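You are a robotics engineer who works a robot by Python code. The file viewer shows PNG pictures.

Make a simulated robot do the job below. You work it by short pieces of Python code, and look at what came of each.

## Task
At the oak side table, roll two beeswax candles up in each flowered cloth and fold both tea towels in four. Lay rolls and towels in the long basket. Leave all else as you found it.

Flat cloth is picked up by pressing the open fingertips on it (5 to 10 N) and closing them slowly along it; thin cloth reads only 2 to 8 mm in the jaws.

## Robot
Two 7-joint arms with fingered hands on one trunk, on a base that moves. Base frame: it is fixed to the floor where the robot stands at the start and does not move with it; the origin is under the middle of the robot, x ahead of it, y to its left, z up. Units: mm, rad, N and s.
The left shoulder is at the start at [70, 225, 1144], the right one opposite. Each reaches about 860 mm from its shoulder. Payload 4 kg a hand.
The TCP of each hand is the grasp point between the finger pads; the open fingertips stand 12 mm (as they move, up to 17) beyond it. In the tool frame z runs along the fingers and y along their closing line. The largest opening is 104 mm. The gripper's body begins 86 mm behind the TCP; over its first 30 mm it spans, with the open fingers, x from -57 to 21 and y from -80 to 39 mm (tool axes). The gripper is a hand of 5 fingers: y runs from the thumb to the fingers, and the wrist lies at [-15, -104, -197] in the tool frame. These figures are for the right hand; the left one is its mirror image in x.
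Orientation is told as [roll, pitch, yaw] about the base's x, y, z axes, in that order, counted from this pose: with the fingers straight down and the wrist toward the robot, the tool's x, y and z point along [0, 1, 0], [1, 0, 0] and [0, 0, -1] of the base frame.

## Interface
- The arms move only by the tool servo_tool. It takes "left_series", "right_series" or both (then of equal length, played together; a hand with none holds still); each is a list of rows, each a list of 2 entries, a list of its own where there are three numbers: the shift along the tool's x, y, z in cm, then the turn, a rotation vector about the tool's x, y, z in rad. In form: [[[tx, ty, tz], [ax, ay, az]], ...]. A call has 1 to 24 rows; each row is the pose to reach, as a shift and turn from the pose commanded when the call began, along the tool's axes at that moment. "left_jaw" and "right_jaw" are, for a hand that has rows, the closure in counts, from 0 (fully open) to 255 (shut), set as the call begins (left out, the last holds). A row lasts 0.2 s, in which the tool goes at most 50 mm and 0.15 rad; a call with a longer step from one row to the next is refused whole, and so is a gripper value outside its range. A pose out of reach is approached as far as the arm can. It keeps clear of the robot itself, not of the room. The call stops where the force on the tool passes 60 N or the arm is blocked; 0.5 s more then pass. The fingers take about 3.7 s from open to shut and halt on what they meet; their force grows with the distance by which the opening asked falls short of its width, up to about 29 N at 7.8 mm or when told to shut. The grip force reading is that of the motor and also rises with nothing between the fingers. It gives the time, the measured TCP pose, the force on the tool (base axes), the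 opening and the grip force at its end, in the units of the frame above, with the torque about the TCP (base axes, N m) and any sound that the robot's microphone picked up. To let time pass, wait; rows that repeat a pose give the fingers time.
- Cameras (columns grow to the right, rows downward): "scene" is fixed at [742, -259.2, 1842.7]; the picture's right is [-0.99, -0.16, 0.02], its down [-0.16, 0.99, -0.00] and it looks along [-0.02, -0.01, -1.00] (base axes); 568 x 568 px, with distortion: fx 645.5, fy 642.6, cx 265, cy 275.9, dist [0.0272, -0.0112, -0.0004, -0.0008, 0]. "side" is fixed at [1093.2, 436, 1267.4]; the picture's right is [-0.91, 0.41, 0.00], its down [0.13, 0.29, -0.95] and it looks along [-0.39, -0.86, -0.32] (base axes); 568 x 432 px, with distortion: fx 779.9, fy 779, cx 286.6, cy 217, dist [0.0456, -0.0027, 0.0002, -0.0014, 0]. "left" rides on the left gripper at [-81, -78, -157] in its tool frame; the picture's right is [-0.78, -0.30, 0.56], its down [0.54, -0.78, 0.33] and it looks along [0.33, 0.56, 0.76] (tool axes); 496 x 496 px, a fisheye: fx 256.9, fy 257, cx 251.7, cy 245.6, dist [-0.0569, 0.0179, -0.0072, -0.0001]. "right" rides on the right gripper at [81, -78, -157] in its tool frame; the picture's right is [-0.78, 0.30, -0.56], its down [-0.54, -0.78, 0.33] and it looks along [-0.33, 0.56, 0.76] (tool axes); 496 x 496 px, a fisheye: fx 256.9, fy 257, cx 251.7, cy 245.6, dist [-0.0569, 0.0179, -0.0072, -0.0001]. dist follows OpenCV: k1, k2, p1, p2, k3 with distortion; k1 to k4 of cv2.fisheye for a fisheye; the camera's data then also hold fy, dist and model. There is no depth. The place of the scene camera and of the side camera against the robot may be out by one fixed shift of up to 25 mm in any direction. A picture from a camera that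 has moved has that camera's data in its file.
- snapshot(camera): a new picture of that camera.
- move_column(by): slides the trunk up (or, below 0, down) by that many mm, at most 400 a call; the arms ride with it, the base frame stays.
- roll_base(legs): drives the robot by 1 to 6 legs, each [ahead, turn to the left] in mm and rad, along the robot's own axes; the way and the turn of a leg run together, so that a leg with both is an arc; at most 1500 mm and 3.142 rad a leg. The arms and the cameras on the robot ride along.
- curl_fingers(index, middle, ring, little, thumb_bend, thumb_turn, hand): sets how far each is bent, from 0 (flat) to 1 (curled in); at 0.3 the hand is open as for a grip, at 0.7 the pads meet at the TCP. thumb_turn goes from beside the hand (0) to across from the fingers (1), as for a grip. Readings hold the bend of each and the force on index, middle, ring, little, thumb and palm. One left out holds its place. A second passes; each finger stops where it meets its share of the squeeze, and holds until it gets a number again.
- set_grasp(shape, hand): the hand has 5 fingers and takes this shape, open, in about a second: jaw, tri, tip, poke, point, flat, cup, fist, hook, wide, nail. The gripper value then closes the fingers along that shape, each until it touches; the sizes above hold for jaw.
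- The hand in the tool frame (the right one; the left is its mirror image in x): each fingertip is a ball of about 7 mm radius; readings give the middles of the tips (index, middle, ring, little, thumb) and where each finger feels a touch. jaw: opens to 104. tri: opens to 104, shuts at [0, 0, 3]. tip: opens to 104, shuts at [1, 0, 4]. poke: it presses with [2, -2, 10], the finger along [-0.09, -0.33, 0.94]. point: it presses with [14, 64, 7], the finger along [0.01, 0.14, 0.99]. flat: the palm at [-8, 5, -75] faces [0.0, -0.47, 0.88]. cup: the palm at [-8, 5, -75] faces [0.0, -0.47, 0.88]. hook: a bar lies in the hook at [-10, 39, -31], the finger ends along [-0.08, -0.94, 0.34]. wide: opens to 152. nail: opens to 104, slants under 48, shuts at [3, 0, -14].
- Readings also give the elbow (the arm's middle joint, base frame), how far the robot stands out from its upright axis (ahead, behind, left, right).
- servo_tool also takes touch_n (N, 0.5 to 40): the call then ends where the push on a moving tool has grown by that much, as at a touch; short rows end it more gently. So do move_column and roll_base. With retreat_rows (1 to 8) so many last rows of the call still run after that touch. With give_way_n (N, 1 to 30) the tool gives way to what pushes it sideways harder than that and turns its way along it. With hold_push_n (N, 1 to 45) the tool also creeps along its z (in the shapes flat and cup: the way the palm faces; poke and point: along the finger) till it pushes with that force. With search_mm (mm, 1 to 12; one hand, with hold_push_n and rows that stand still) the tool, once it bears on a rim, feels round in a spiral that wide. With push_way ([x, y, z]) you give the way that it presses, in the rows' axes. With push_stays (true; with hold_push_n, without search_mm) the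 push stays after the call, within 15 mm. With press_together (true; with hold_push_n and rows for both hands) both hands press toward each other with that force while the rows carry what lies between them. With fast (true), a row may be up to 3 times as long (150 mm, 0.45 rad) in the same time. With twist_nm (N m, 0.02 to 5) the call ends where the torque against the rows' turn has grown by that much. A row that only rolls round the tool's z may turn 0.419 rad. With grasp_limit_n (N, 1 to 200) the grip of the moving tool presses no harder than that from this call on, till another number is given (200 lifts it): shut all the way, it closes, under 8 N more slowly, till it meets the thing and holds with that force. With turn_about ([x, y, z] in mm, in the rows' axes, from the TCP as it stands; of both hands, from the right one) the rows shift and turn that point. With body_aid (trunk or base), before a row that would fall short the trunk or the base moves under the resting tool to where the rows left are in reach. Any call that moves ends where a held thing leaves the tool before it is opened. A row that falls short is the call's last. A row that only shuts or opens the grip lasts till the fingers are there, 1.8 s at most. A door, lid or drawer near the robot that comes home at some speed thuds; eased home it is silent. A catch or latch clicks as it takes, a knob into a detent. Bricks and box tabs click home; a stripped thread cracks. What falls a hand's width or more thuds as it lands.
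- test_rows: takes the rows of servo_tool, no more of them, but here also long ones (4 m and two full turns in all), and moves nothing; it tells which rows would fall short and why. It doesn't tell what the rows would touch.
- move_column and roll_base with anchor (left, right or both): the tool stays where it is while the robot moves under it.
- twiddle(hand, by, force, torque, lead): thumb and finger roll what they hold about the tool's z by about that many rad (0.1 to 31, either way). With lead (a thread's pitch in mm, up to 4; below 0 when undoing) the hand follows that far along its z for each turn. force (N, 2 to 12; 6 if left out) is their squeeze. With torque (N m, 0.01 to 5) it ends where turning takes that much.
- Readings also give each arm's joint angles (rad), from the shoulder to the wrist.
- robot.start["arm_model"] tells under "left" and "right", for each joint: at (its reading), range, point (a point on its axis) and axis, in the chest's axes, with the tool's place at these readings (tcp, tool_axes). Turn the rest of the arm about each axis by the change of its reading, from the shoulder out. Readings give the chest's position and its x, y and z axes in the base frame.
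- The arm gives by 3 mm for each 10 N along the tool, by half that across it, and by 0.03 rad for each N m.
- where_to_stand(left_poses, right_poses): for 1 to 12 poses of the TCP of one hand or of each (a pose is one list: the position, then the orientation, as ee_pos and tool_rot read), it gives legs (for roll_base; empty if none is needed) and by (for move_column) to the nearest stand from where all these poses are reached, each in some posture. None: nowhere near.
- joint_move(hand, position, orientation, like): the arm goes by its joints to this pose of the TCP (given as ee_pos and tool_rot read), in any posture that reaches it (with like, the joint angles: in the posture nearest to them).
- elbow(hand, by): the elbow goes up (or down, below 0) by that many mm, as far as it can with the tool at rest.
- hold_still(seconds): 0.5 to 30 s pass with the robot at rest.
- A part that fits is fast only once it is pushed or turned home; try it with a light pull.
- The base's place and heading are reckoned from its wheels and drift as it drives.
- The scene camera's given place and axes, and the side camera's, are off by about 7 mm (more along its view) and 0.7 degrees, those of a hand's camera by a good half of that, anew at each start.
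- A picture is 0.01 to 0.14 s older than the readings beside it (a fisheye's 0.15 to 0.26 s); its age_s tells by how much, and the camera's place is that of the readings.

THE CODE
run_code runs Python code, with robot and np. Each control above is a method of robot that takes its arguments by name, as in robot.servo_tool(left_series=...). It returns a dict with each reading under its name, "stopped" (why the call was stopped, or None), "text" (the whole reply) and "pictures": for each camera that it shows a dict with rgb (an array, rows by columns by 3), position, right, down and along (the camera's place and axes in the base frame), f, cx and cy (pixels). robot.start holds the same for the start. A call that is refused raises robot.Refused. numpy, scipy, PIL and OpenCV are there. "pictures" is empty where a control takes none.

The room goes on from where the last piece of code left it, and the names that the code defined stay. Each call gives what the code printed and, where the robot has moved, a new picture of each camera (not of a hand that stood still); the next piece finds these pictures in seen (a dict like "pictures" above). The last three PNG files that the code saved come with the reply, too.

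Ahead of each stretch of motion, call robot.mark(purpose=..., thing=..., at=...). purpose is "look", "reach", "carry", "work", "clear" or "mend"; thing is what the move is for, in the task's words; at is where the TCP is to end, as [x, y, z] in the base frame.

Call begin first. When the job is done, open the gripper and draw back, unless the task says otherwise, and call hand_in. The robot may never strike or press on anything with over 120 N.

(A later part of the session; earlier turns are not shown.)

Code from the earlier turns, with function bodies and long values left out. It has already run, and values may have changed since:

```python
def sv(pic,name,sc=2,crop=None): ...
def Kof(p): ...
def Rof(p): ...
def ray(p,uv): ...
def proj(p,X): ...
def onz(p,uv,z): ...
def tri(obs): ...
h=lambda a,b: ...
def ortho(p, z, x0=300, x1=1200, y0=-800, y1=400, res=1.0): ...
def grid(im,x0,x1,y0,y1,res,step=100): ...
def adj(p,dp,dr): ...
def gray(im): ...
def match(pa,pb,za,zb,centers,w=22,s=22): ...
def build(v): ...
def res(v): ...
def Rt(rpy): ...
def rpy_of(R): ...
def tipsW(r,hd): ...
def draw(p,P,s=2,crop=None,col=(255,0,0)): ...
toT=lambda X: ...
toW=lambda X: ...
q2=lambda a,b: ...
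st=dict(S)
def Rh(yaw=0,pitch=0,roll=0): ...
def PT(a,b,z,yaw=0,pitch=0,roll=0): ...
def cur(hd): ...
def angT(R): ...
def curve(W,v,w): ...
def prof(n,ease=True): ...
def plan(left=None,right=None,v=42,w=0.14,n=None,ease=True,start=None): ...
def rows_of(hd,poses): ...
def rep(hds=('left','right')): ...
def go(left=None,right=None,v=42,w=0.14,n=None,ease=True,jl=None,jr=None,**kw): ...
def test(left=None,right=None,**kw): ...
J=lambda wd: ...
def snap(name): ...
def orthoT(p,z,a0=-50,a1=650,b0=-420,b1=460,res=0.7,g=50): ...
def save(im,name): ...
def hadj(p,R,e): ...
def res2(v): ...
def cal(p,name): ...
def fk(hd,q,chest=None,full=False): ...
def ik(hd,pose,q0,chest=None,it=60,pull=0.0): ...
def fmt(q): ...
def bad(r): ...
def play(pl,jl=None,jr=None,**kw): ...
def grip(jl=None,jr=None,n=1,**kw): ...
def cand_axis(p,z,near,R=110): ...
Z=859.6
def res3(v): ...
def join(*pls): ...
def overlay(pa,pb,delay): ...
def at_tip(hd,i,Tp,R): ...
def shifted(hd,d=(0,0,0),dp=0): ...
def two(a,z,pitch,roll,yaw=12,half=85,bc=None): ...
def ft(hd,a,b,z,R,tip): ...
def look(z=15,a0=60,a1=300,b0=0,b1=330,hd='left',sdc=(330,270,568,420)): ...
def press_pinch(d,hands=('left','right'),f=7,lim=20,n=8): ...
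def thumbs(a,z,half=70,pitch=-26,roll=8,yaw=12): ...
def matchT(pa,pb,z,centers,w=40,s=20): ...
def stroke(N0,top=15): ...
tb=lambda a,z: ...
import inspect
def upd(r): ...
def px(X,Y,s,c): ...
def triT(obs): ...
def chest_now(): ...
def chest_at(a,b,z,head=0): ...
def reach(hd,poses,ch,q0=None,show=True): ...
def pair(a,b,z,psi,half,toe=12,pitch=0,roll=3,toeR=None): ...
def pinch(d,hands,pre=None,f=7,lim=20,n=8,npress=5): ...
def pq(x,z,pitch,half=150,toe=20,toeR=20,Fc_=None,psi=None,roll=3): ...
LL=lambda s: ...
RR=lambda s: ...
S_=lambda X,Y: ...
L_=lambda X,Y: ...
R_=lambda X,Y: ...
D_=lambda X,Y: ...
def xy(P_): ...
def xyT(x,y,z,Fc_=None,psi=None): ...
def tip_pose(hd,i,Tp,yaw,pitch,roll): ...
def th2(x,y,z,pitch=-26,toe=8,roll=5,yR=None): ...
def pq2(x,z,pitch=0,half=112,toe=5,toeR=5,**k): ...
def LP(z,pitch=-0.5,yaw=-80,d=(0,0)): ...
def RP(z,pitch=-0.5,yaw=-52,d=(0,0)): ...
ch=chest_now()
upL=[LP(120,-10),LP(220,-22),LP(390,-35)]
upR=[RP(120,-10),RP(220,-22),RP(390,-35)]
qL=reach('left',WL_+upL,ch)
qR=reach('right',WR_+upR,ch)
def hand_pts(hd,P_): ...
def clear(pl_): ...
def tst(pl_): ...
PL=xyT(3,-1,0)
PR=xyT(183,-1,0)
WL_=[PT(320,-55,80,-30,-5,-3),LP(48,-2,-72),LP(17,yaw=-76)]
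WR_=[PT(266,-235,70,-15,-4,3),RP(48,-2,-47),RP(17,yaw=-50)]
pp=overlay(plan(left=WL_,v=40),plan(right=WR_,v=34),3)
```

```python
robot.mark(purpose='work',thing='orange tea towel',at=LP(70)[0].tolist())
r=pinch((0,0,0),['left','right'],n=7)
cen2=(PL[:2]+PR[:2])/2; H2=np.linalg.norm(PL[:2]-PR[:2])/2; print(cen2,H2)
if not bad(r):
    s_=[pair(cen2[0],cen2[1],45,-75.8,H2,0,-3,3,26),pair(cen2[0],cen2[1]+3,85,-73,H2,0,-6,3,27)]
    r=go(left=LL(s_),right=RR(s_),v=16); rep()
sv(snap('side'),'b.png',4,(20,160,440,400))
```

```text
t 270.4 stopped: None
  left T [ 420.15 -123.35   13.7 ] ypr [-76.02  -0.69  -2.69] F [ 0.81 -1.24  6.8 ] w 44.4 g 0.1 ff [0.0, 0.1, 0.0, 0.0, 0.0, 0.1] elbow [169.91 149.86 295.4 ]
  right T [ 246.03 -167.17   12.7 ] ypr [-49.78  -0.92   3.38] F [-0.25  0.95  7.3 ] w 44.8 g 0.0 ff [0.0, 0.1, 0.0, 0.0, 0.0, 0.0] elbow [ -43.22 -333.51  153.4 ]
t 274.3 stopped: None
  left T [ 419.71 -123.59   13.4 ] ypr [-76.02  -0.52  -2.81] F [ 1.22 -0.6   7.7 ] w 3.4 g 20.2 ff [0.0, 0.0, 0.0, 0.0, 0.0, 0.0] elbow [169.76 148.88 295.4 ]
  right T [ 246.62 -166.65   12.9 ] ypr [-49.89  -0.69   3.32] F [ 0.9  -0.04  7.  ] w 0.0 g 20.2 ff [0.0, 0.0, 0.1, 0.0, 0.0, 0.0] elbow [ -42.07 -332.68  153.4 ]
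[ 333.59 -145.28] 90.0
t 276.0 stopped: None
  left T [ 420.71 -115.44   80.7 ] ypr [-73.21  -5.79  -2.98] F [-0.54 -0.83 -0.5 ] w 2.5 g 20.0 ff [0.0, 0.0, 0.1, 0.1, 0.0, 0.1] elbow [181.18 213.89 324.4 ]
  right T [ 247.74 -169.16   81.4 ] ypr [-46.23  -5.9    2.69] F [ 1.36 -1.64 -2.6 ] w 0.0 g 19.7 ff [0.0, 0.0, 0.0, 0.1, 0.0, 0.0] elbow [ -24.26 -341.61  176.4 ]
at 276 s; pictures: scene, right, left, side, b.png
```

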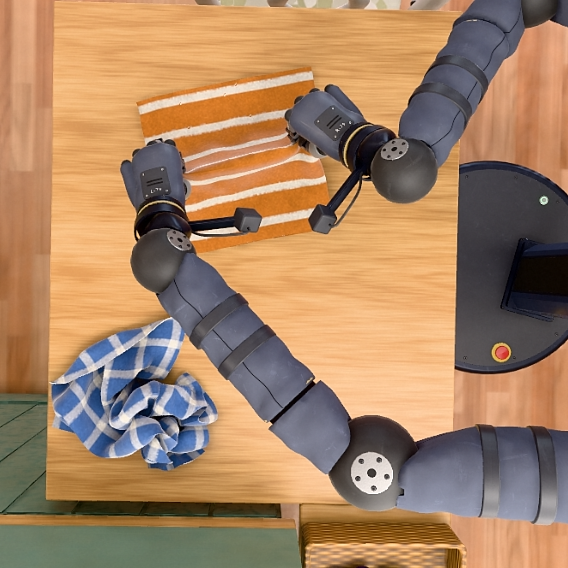

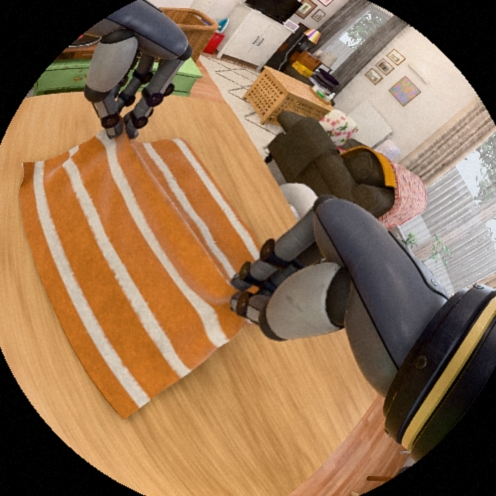

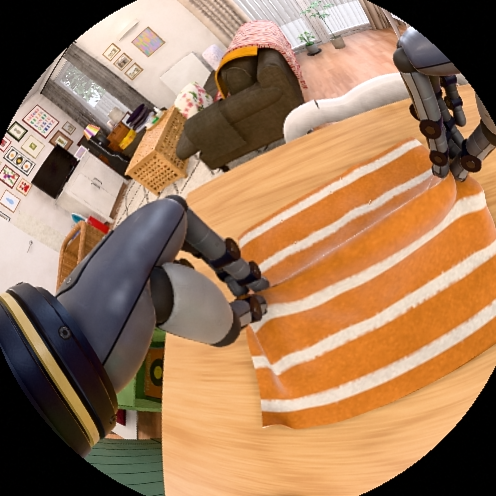

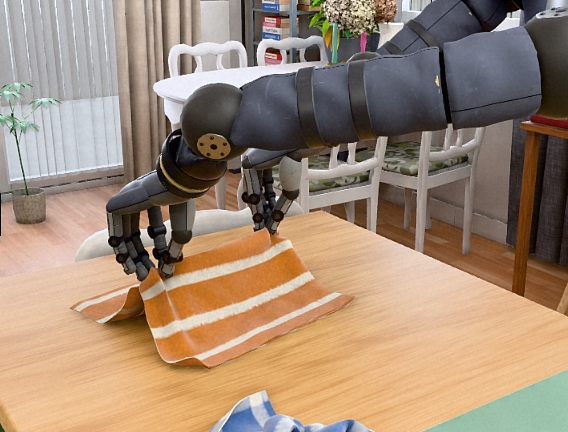

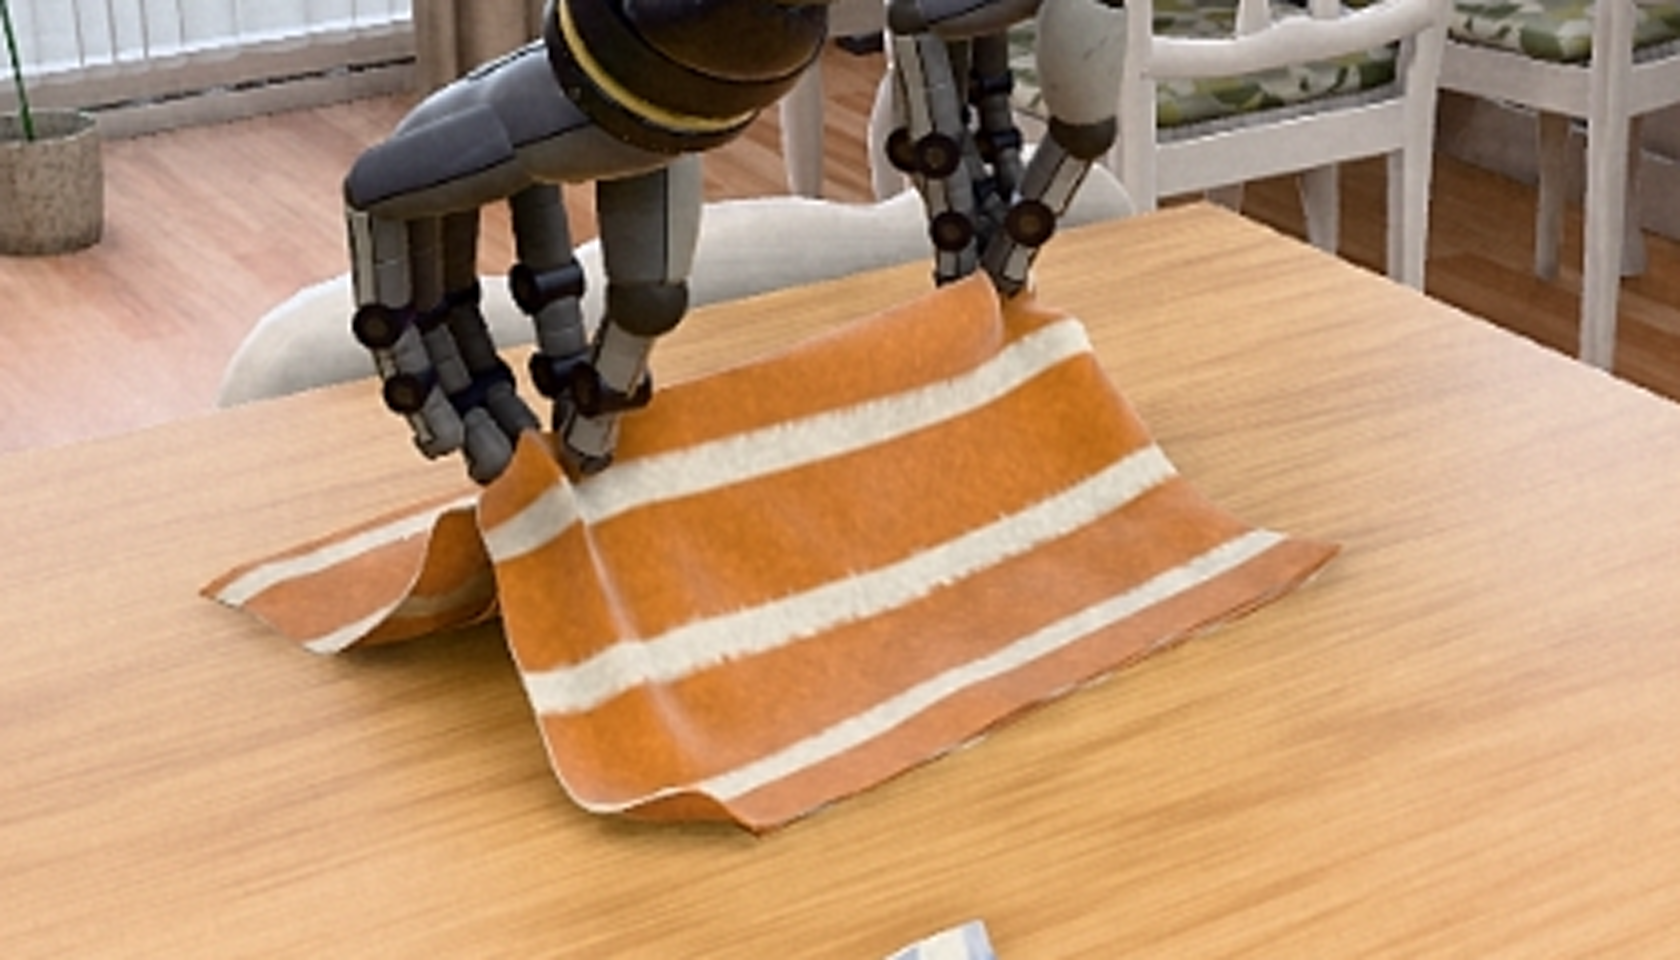

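```python
s_=[pair(338,-140,150,-70,H2,0,-12,3,28),pair(350,-130,225,-64,H2,0,-20,3,28)]
test(left=LL(s_),right=RR(s_))
robot.mark(purpose='work',thing='orange tea towel',at=s_[-1][0][0].tolist())
r=go(left=LL(s_),right=RR(s_),v=22); rep()
print(st['left_joint angles'],st['right_joint angles'])
pd=snap('side'); pl=snap('left'); pr=snap('right')
sv(pd,'a.png',4,(60,60,400,340)); sv(pl,'b.png',2.5,(120,60,496,496)); sv(pr,'c.png',2.5,(0,60,376,496))
```

```text
5 rows: every row is in reach
left fingertips at the last pose, as now bent (base frame): [[879.0, -364.0, 1082.0], [895.0, -359.0, 1084.0], [905.0, -341.0, 1083.0], [916.0, -330.0, 1094.0], [877.0, -349.0, 1079.0]]
right fingertips at the last pose, as now bent (base frame): [[744.0, -457.0, 1082.0], [729.0, -470.0, 1080.0], [722.0, -484.0, 1082.0], [714.0, -498.0, 1094.0], [730.0, -456.0, 1079.0]]
t 278.4 stopped: None
  left T [430.15 -90.01 224.6 ] ypr [-63.59 -20.    -3.32] F [-0.7 -0.6 -0.4] w 2.4 g 19.9 ff [0.0, 0.0, 0.0, 0.0, 0.1, 0.0] elbow [172.9 301.3 381.4]
  right T [ 269.01 -169.12  224.8 ] ypr [-35.91 -19.71   2.98] F [ 1.22 -0.6  -0.5 ] w 0.0 g 20.3 ff [0.0, 0.0, 0.0, 0.0, 0.0, 0.0] elbow [  27.91 -376.3   285.4 ]
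[1.538, 0.611, -1.571, 1.272, 1.939, -0.599, -0.405] [1.218, 0.269, -1.258, 1.929, 0.251, -2.004, 1.532]
at 279 s; pictures: scene, right, left, side, a.png, b.png, c.png
```

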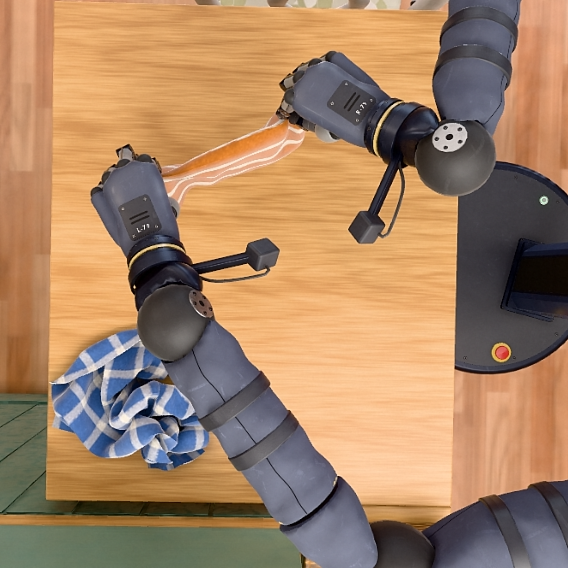

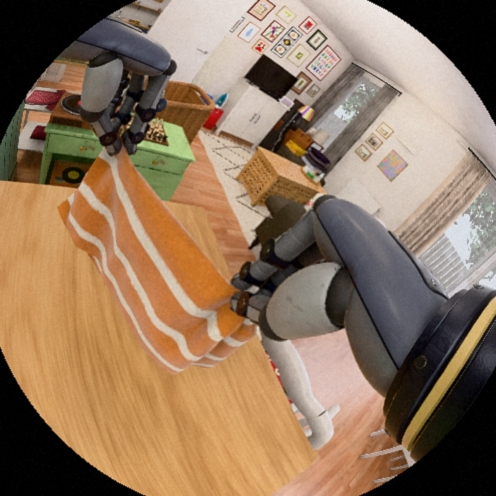

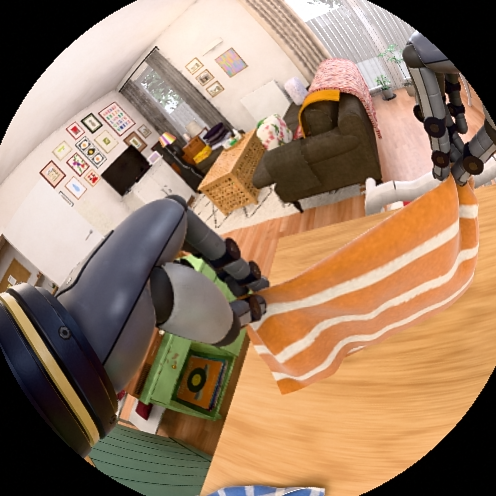

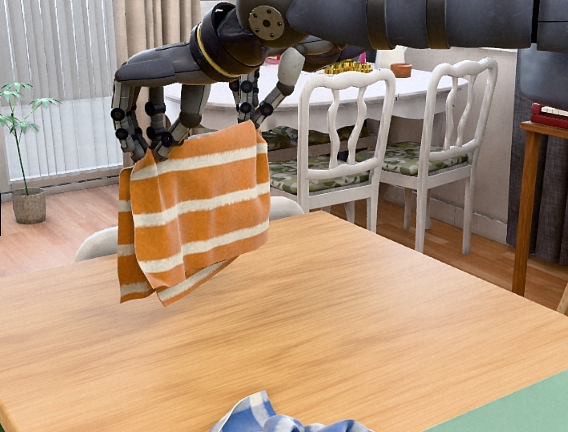

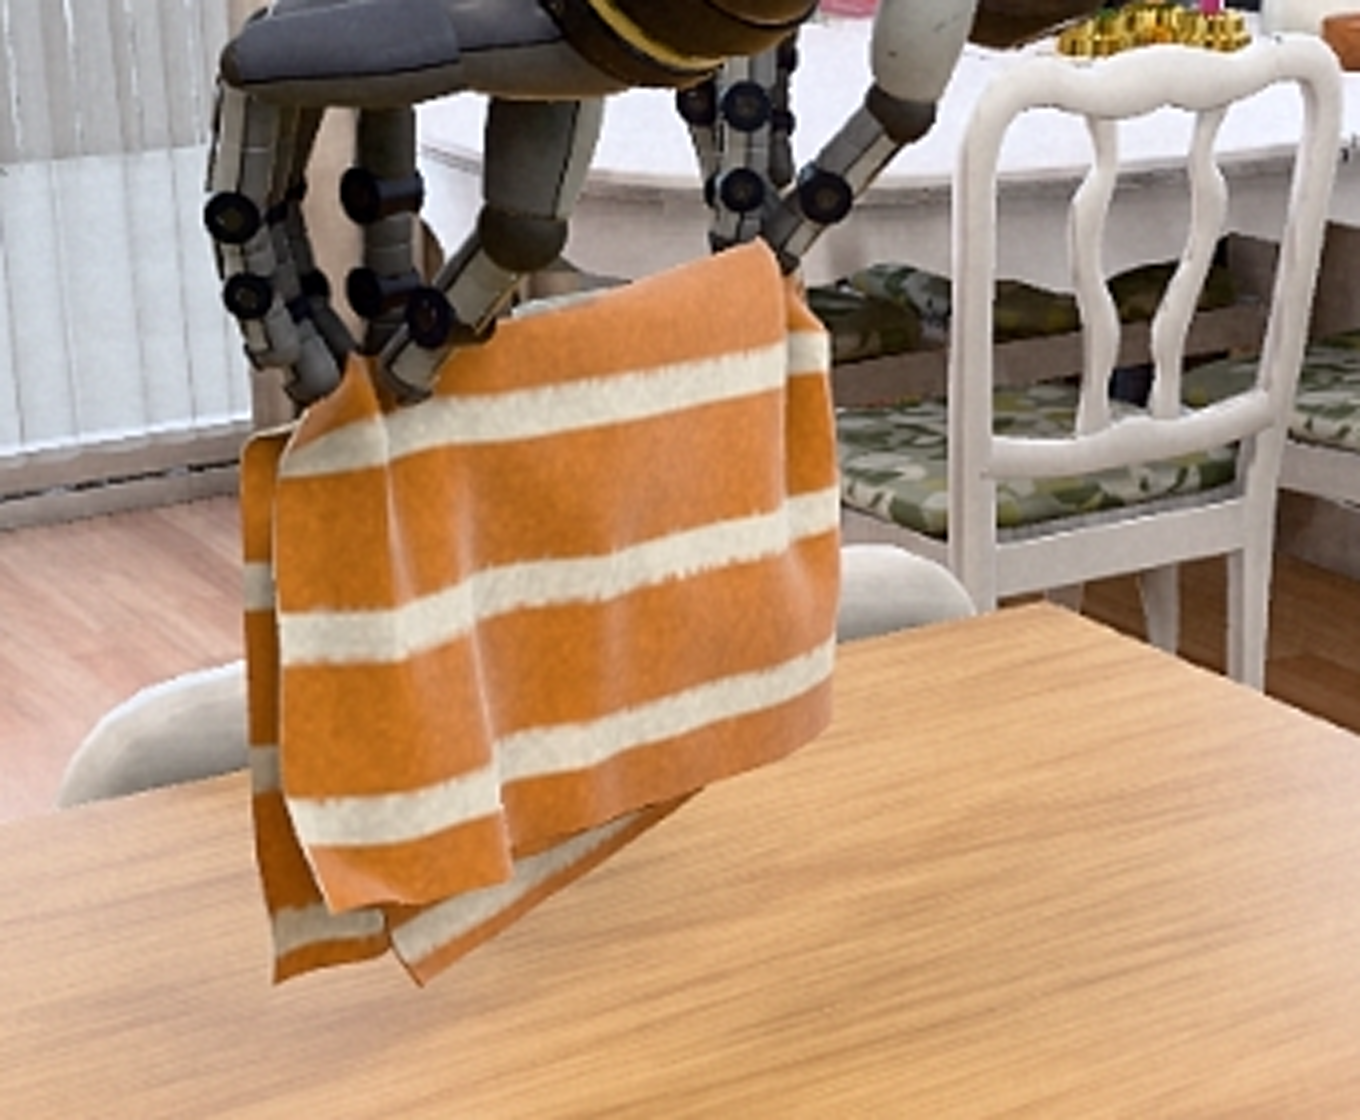

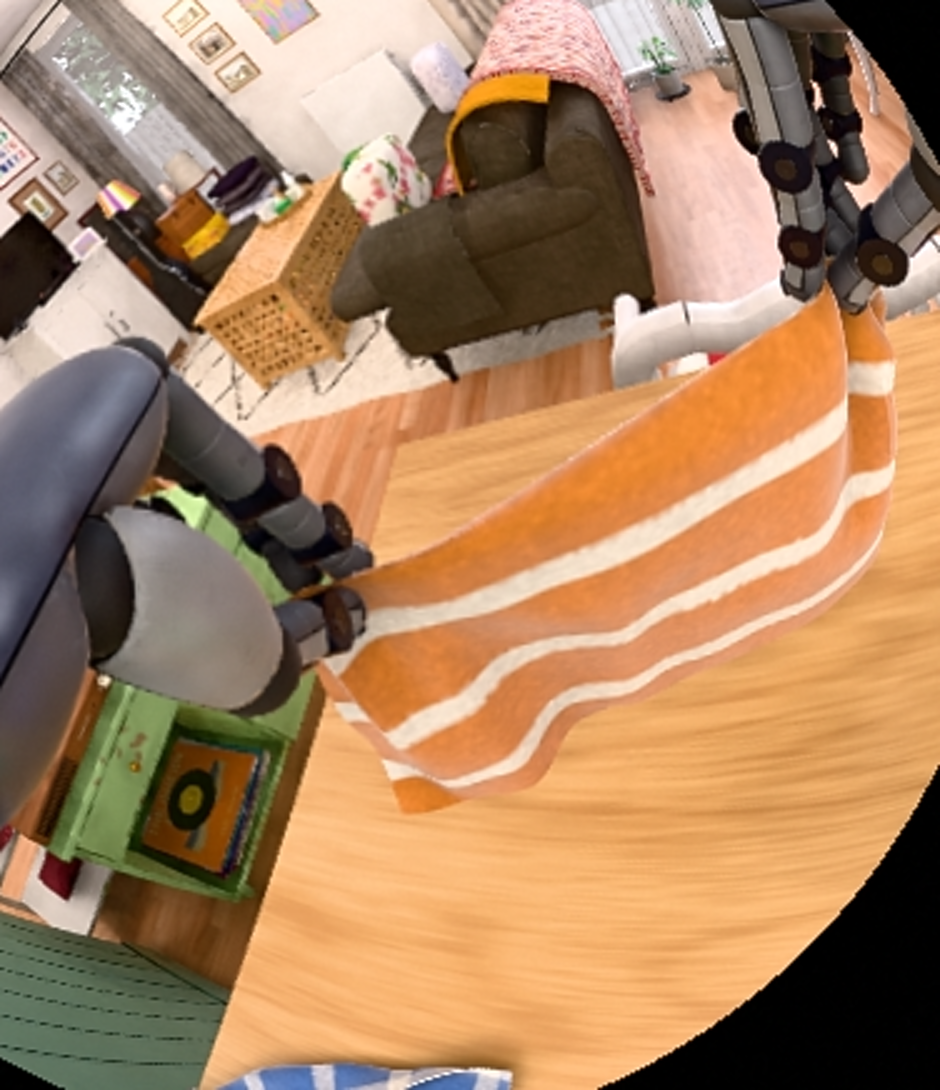

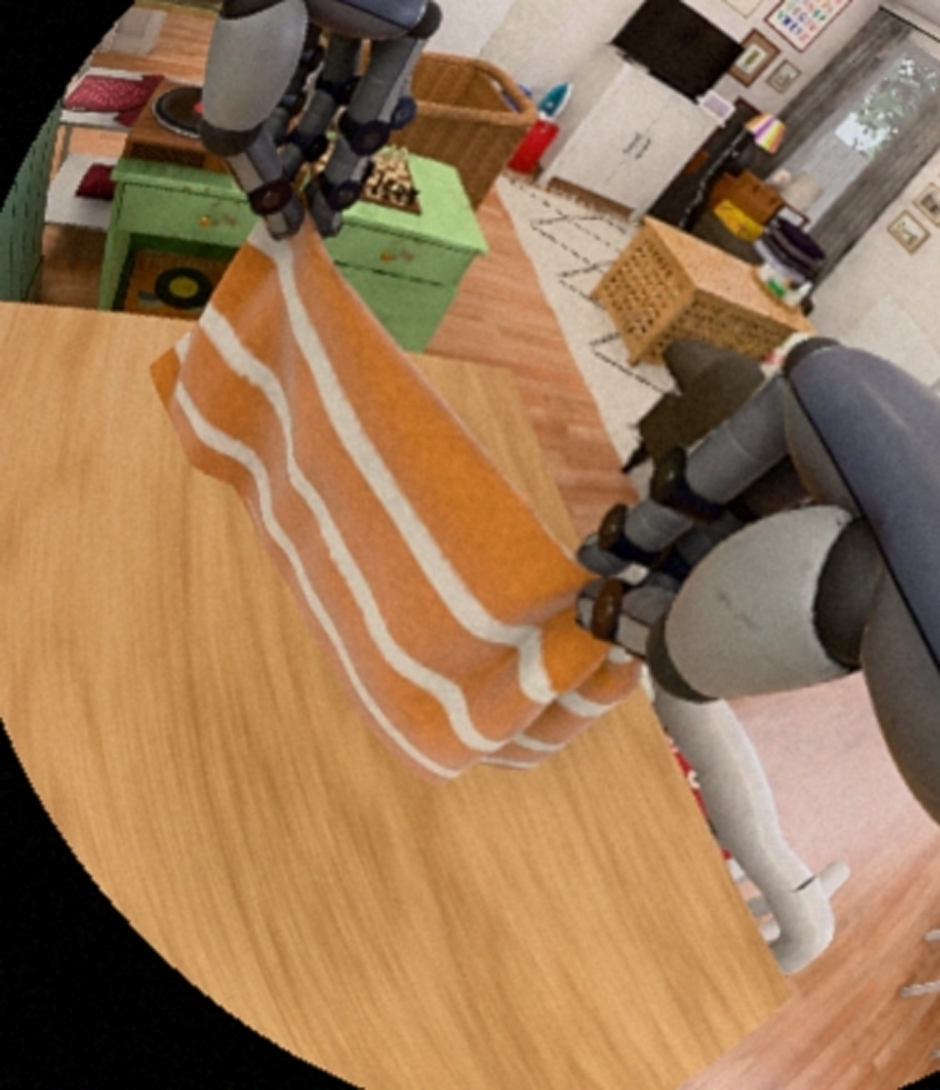

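```python
ps=snap('scene')
sv(pl,'a.png',8,(230,290,370,410)); sv(pr,'b.png',8,(45,140,165,280)); sv(ps,'c.png',7,(140,100,320,220))
D_=lambda X,Y:(pd,px(X,Y,4,(60,60))); L_=lambda X,Y:(pl,px(X,Y,2.5,(120,60))); R_=lambda X,Y:(pr,px(X,Y,2.5,(0,60)))
for nm,obs in [('back outer?',[D_(275,982),L_(400,812),R_(150,372)]),('front outer?',[D_(330,907),L_(400,812),R_(150,372)]),('front kink',[D_(512,880),L_(548,780),R_(190,465)]),('front right',[D_(832,725),R_(440,785)])]:
    print(nm,*triT(obs))
```

```text
back outer? [486.9 -43.1  73.3] [4.7, 3.4, 6.2]
front outer? [472.4 -41.8  90.8] [4.1, 2.3, 6.3]
front kink [412.4 -65.9  78.9] [0.8, 2.5, 2.3]
front right [ 245.7 -170.6   57.8] [1.3, 1.3]
at 280 s; pictures: a.png, b.png, c.png
```

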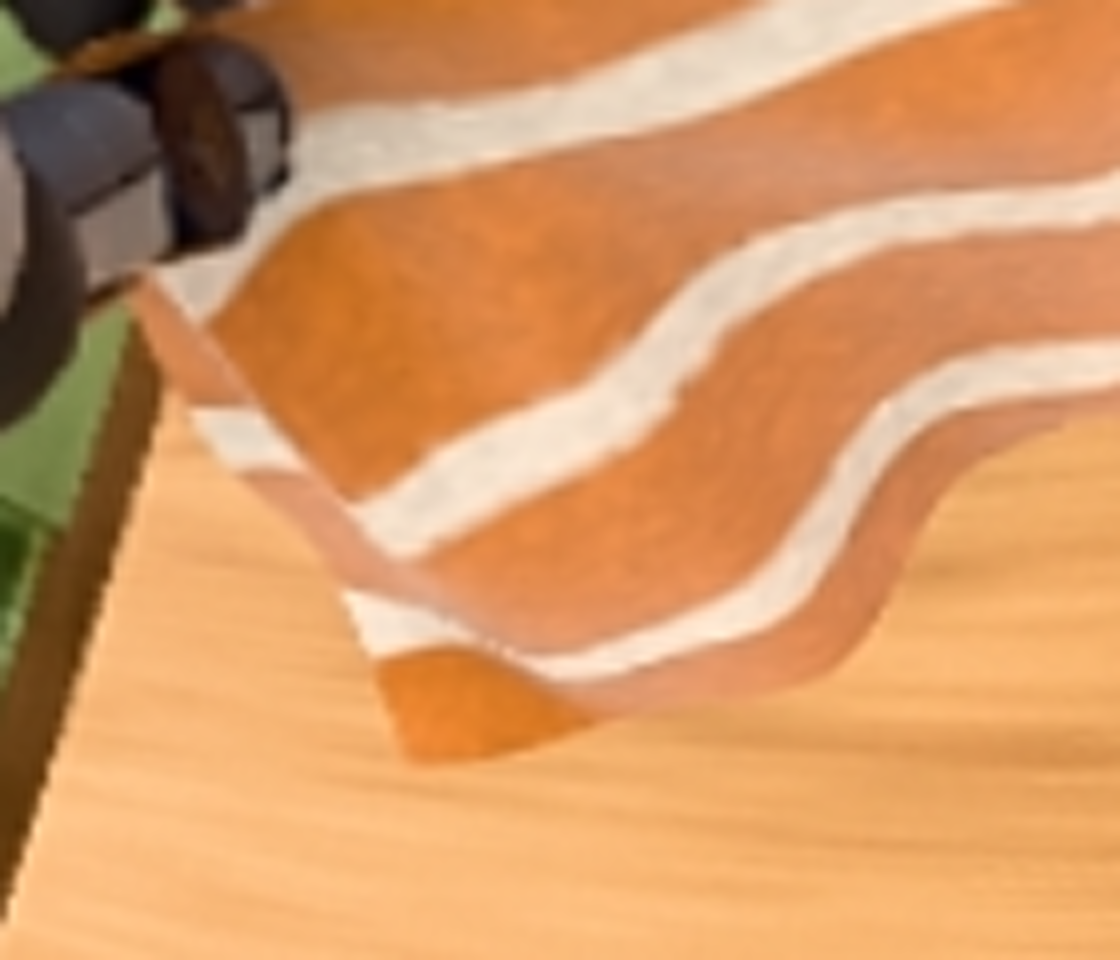

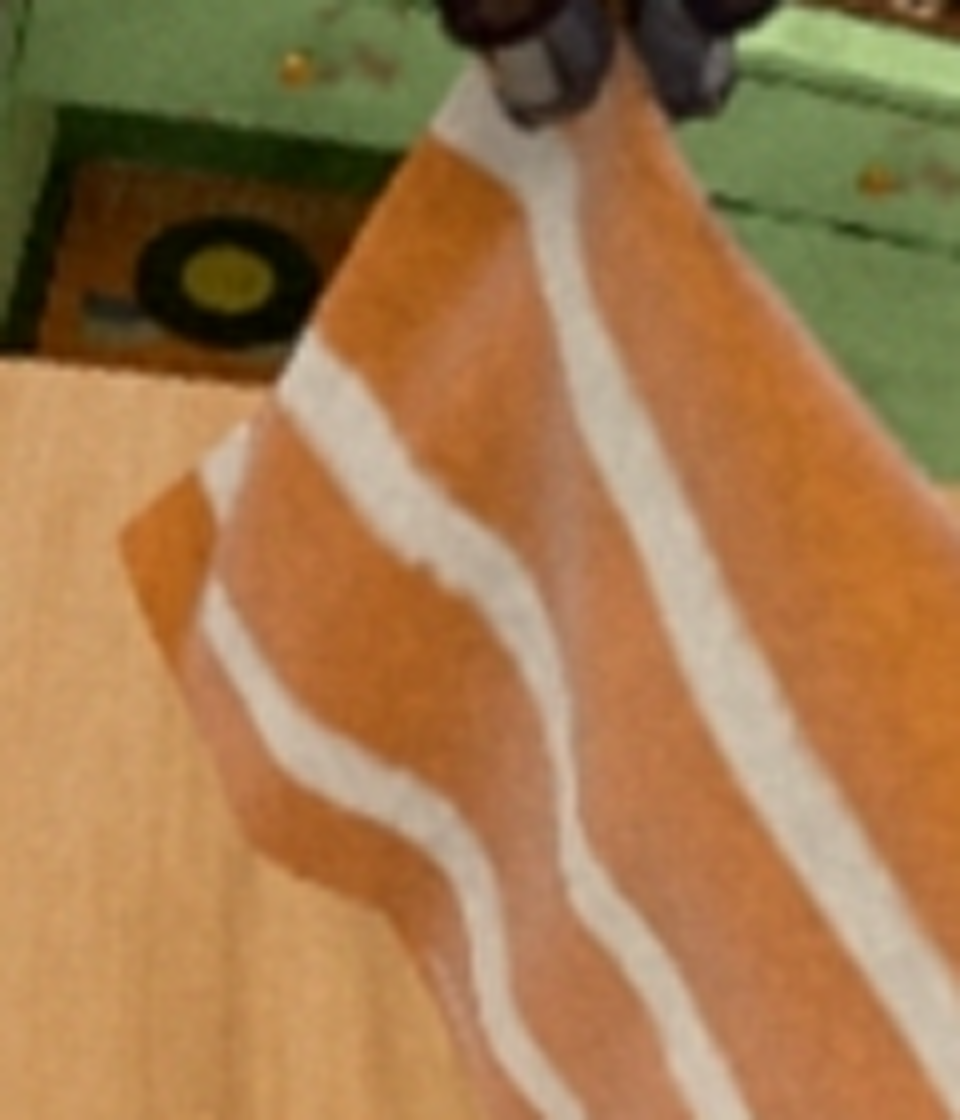

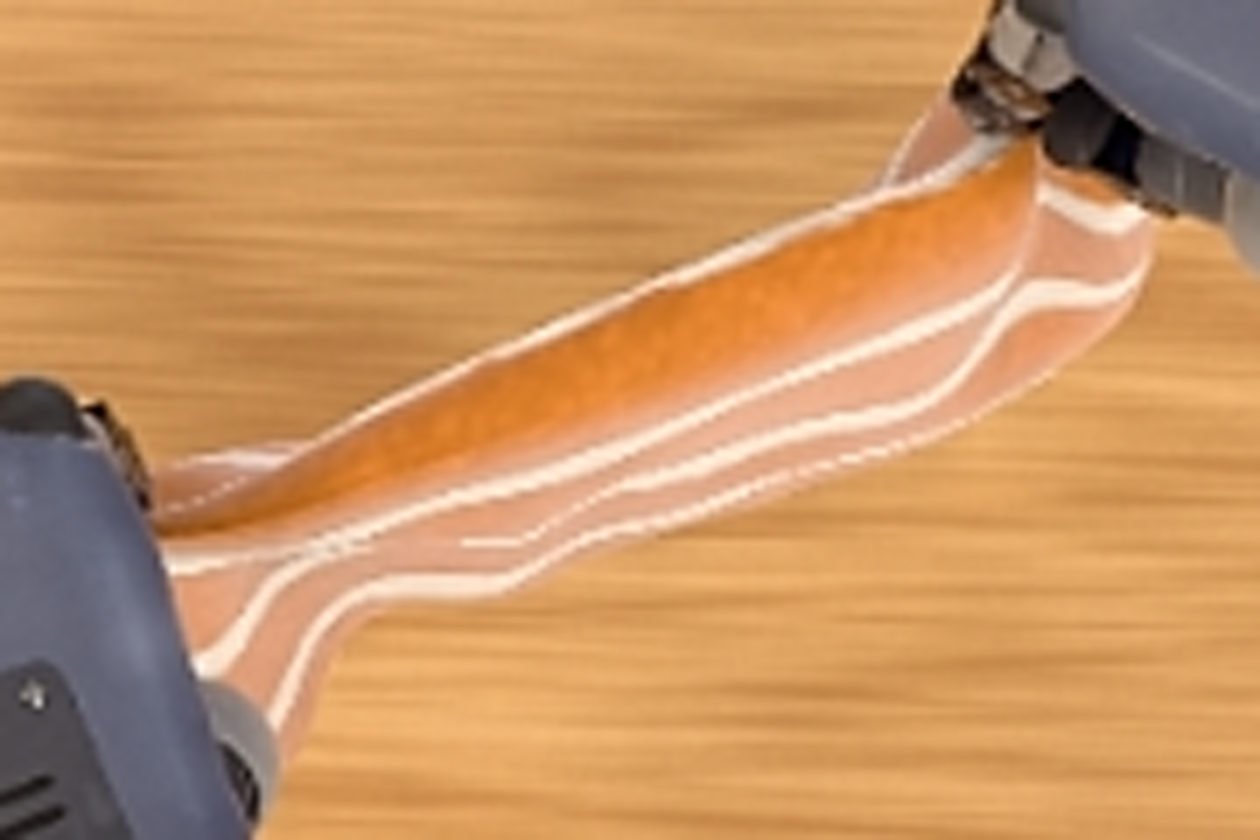

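```python
HD=47
up=[pair(370,-70,310,-62,H2,0,-32,3,28),pair(392,5,392,-61,H2,0,-42,3,28)]
pp=plan(left=LL(up),right=RR(up),v=30); print(clear(pp)); tst(pp)
ch=chest_now(); qL=reach('left',LL(up),ch); qR=reach('right',RR(up),ch)
ch2=chest_at(-265,1,390,HD)
B_=[pair(25,590,392,1,H2,0,-42,3,28),pair(20,594,225,0,H2,0,-28,3,28),pair(100,594,135,0,H2,-4,-26,3,28),pair(180,594,60,0,H2,-10,-26,3,26)]
reach('left',LL(B_),ch2,qL); reach('right',RR(B_),ch2,qR)
print(clear({'left':LL(B_),'right':RR(B_)}))
```

```text
[54, 57, 60, 63, 65, 67, 68, 69, 70]
every row is in reach
left [449. -28. 310.] [ 1.52  0.79 -1.39  1.34  2.09 -0.6  -0.58] 0.0 0.0 elbow [150. 358. 382.]
left [471.  49. 392.] [ 1.49  0.9  -1.19  1.26  2.29 -0.72 -0.8 ] 0.0 0.0 elbow [131. 389. 381.]
right [ 291. -112.  310.] [ 1.64  0.11 -1.54  1.82  0.47 -1.99  1.77] 0.3 0.001 elbow [  64. -332.  414.]
right [313. -39. 392.] [ 1.79 -0.13 -1.54  1.58  0.43 -1.99  1.69] 0.0 0.0 elbow [  71. -252.  463.]
left [ 23. 680. 392.] [ 1.48  0.95 -1.17  1.27  2.31 -0.74 -0.82] 0.0 0.0 elbow [-431.  532.  380.]
left [ 20. 684. 225.] [ 1.32  0.91 -1.28  1.2   2.24 -0.74 -0.92] 0.0 0.0 elbow [-418.  531.  342.]
left [100. 684. 135.] [ 1.24  0.64 -1.31  0.94  2.2  -0.61 -0.98] 0.0 0.0 elbow [-335.  522.  305.]
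left [180. 684.  60.] [ 1.19  0.21 -1.18  0.32  2.27 -0.6  -1.27] 0.1 0.0 elbow [-211.  465.  276.]
right [ 27. 500. 392.] [ 1.8  -0.19 -1.54  1.51  0.43 -1.98  1.69] 0.0 0.0 elbow [ 99. 183. 463.]
right [ 20. 504. 225.] [ 1.51 -0.2  -1.64  1.46  0.43 -1.88  1.85] 0.0 0.0 elbow [102. 190. 369.]
right [100. 504. 135.] [ 1.39 -0.05 -1.75  1.41  0.35 -1.66  1.89] 0.0 0.0 elbow [142. 159. 328.]
right [180. 504.  60.] [ 1.29  0.02 -1.82  1.22  0.27 -1.43  1.93] 0.0 0.0 elbow [154. 138. 295.]
[70, 60, 50, 35]
at 280 s; pictures: scene, side
```

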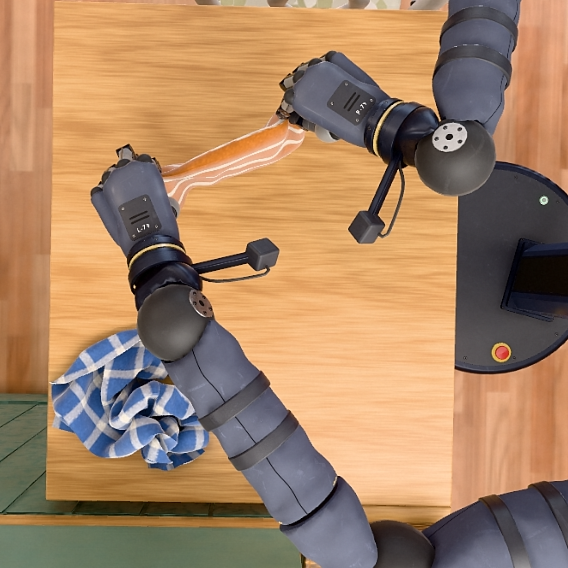

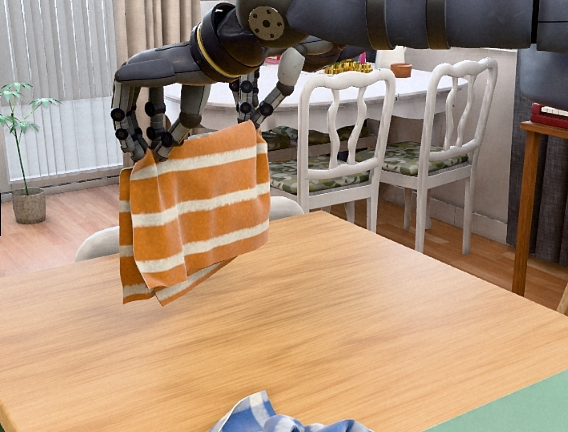

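```python
up=[pair(368,-65,310,-61,H2,0,-32,3,28),pair(388,40,392,-58,H2,0,-42,3,28)]
pp=plan(left=LL(up),right=RR(up),v=32); tst(pp)
robot.mark(purpose='carry',thing='orange tea towel',at=toW([40,680,392]).tolist())
r=play(pp); rep()
if not bad(r):
    r=upd(robot.roll_base(legs=[[0,1.012]])); rep()
    print(st['robot x, y, heading'], toT(st['chest position']))
pl=snap('left'); pr=snap('right'); ps=snap('scene')
sv(pl,'a.png',2); sv(pr,'b.png',2)
```

```text
every row is in reach
t 282.7 stopped: None
  left T [464.72  87.86 391.8 ] ypr [-58.09 -42.11  -2.81] F [-1.79 -0.42 -0.1 ] w 1.8 g 19.8 ff [0.0, 0.1, 0.0, 0.0, 0.1, 0.1] elbow [109.21 415.81 383.4 ]
  right T [310.31  -7.42 391.6 ] ypr [-29.78 -42.23   3.32] F [ 0.78 -3.37  0.6 ] w 0.0 g 20.2 ff [0.0, 0.1, 0.1, 0.1, 0.0, 0.0] elbow [  68.1  -232.85  473.4 ]
t 285.9 stopped: None
  left T [ 35.79 670.63 391.4 ] ypr [  0.93 -42.11  -2.81] F [-2.37 -1.54  0.3 ] w 1.8 g 19.7 ff [0.1, 0.0, 0.0, 0.0, 0.0, 0.0] elbow [-428.65  535.38  383.4 ]
  right T [ 38.05 489.39 391.3 ] ypr [ 29.17 -42.23   3.32] F [ 1.15  0.22 -2.1 ] w 0.0 g 20.0 ff [0.0, 0.0, 0.0, 0.0, 0.0, 0.1] elbow [106.84 167.06 472.4 ]
[181.4, -377.3, 0.943] [-264.05    0.62  389.8 ]
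at 286 s; pictures: scene, right, left, side, a.png, b.png
```

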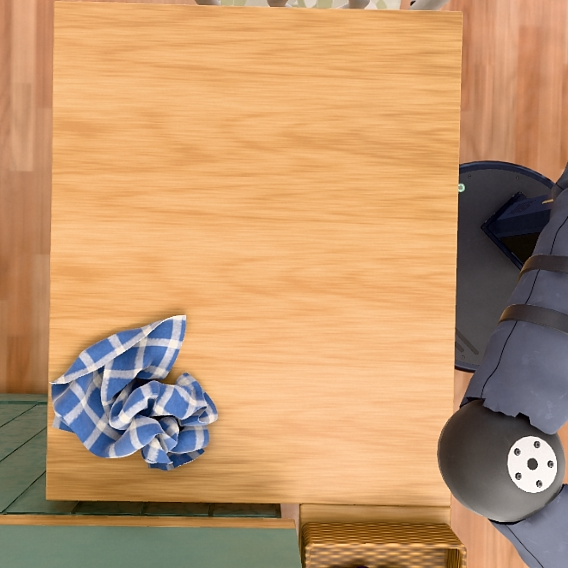

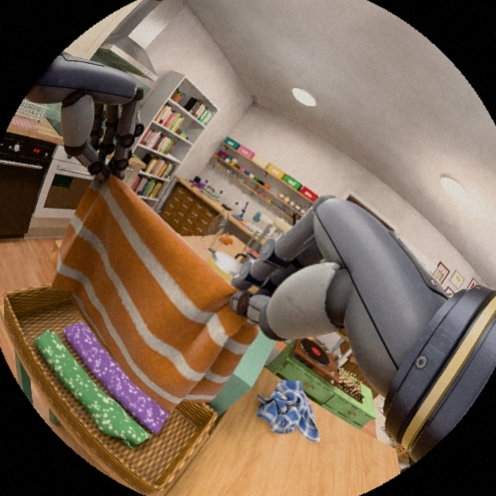

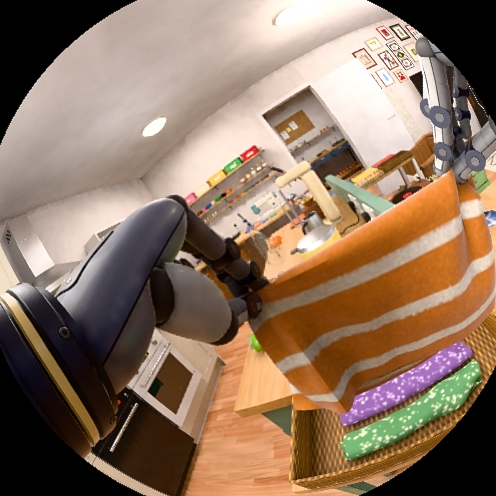

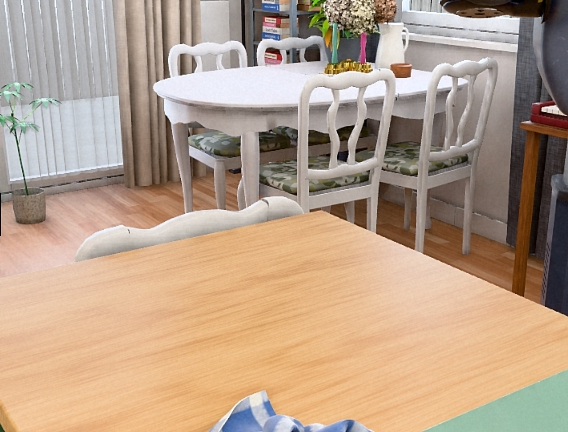

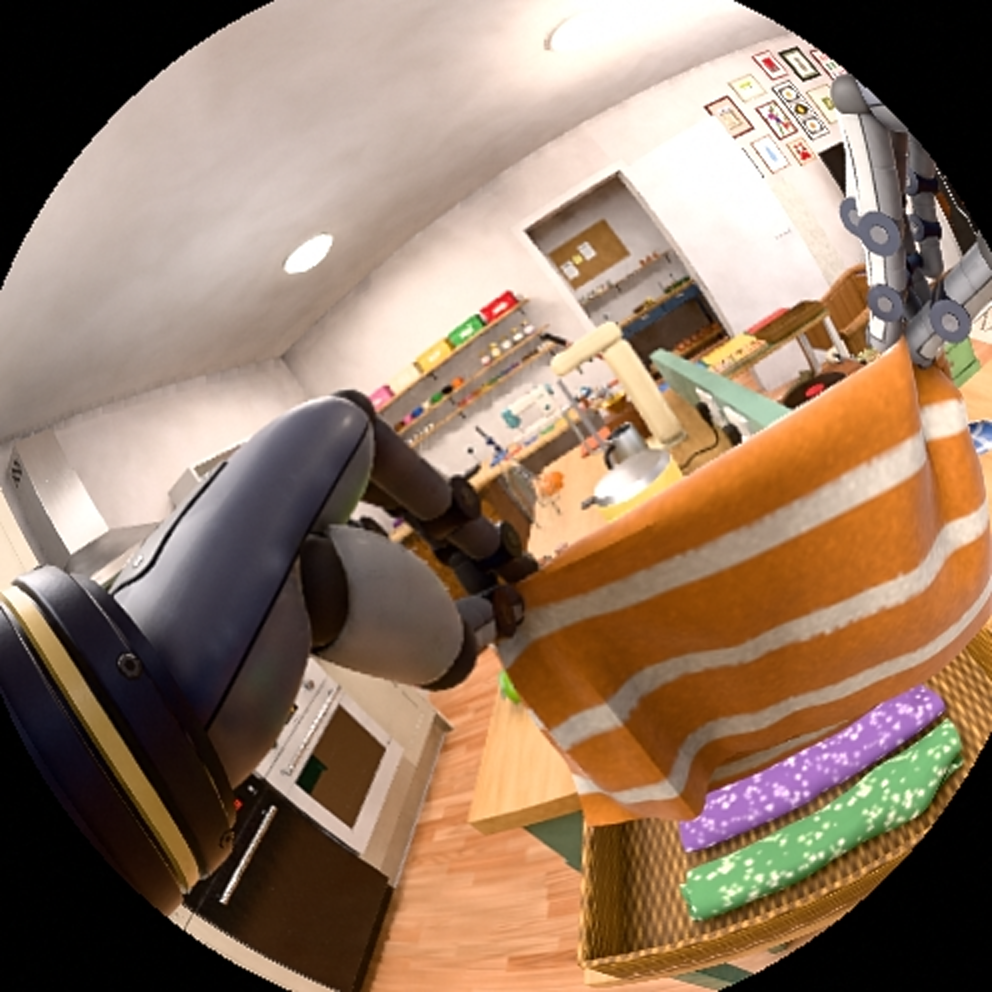

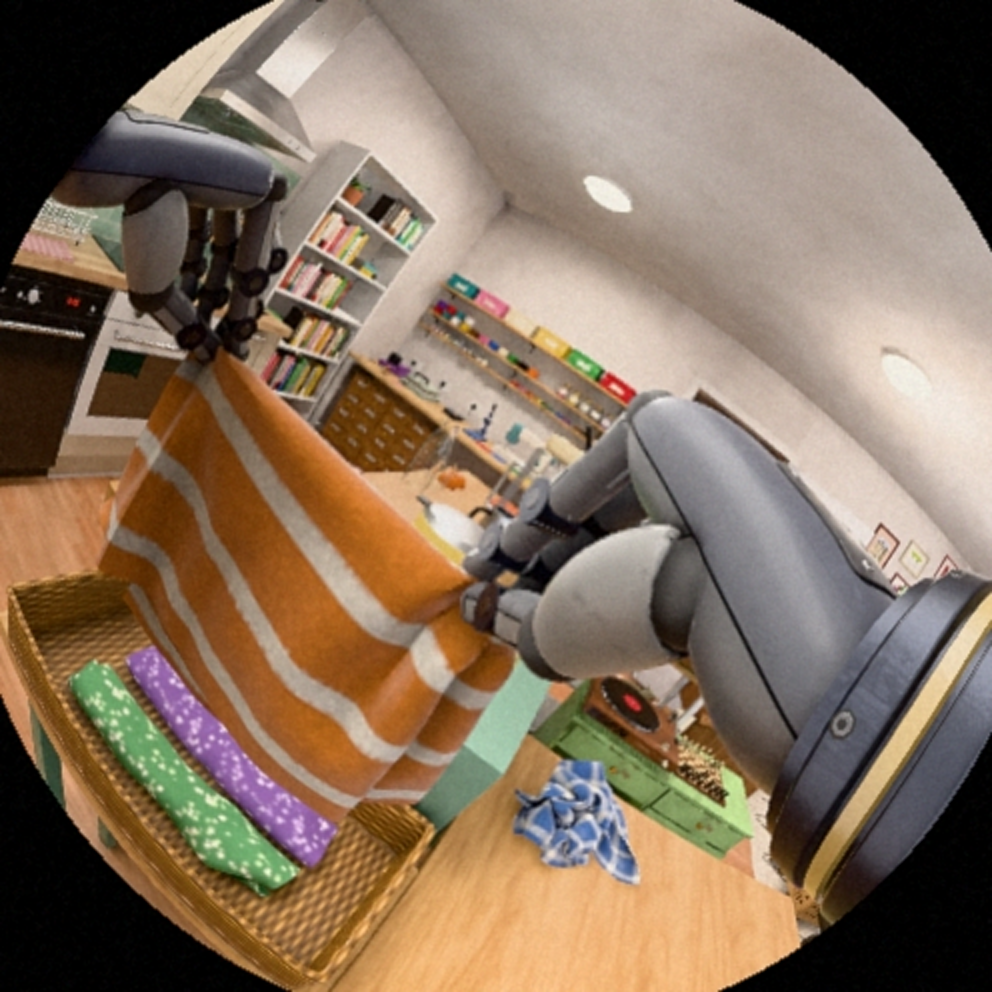

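```python
save(np.vstack([orthoT(pl,20,-60,260,380,860,0.6,20),orthoT(pr,20,-60,260,380,860,0.6,20)]),'a.png')
print(matchT(pr,ps,0,[(a_,b_) for a_ in (200,280) for b_ in (100,200,300)]))
L_=lambda X,Y:(pl,px(X,Y,2,(0,0))); R_=lambda X,Y:(pr,px(X,Y,2,(0,0)))
print('rim near-left',triT([L_(583,975),R_(8,585)]))
print('front right bottom', triT([R_(338,822),L_(985,625)]), 'front kink',triT([L_(700,818),R_(128,585)]))
print('rim near-right',toT(onz(pr,px(308,990,2,(0,0)),Z+80)), 'far-right',toT(onz(pr,px(437,825,2,(0,0)),Z+80)))
```

```text
[[200.   100.    -5.     1.     0.06]
 [200.   200.    -1.     1.     0.12]
 [200.   300.     2.     1.     0.88]
 [280.   100.    -1.     1.     0.66]
 [280.   200.     4.     0.     0.7 ]
 [280.   300.     2.     0.     0.81]]
rim near-left (array([-17.9, 804.1,  92. ]), [5.9, 5.9])
front right bottom (array([ 42.9, 475. , 213.8]), [2.7, 2.7]) front kink (array([ 25. , 664.1, 225.5]), [4.7, 4.7])
rim near-right [-12.43 403.51  80.  ] far-right [227.98 405.94  80.  ]
at 286 s; pictures: a.png
```

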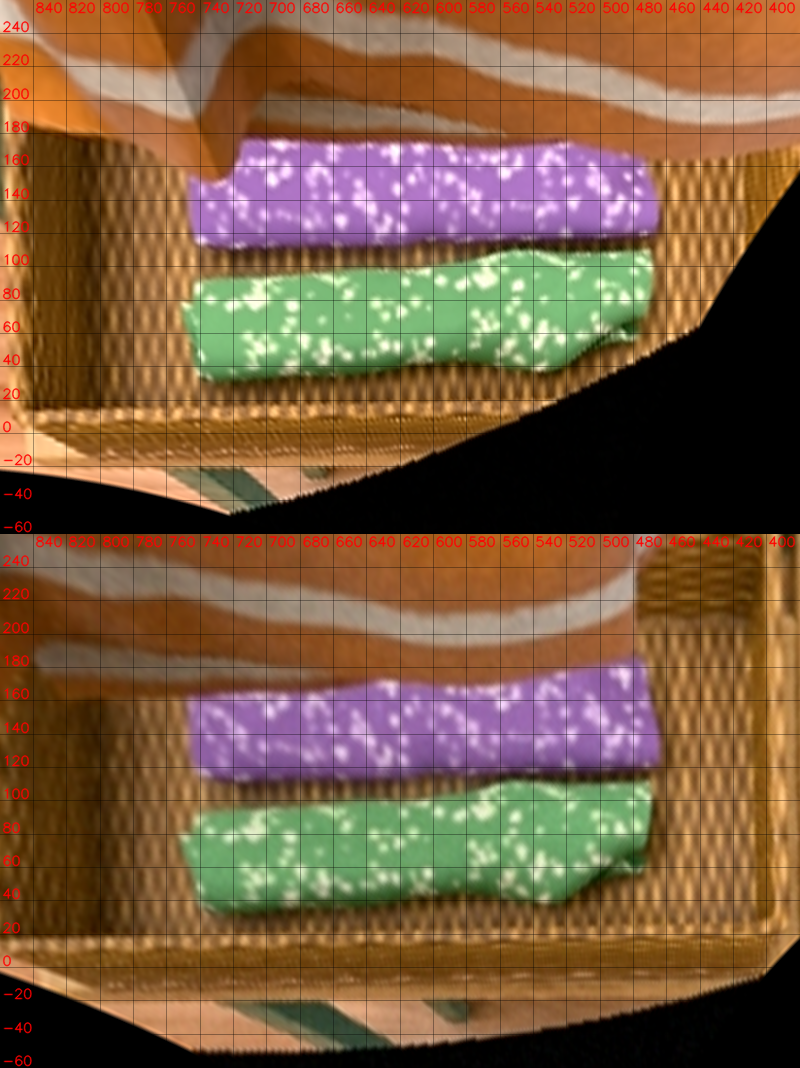

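```python
dn=[pair(34,592,290,0,H2,0,-34,3,28),pair(30,594,240,0,H2,0,-29,3,28),pair(22,594,205,0,H2,0,-27,3,28)]
pp=plan(left=LL(dn),right=RR(dn),v=24); tst(pp)
robot.mark(purpose='carry',thing='orange tea towel',at=dn[-1][0][0].tolist())
r=play(pp); rep()
pl=snap('left'); pr=snap('right')
sv(pl,'a.png',3.5,(180,150,496,496)); sv(pr,'b.png',3.5,(0,150,316,496))
```

```text
every row is in reach
t 291.4 stopped: None
  left T [ 21.96 684.19 204.9 ] ypr [ -0.22 -26.87  -2.98] F [ 0.48 -0.18  0.3 ] w 1.8 g 19.7 ff [0.1, 0.0, 0.1, 0.0, 0.1, 0.0] elbow [-415.81  533.33  339.4 ]
  right T [ 21.9  504.23 205.3 ] ypr [ 27.68 -27.27   3.09] F [-0.27  0.85 -1.  ] w 0.0 g 20.1 ff [0.0, 0.1, 0.1, 0.0, 0.1, 0.0] elbow [ 96.22 182.94 356.4 ]
at 292 s; pictures: scene, right, left, side, a.png, b.png
```

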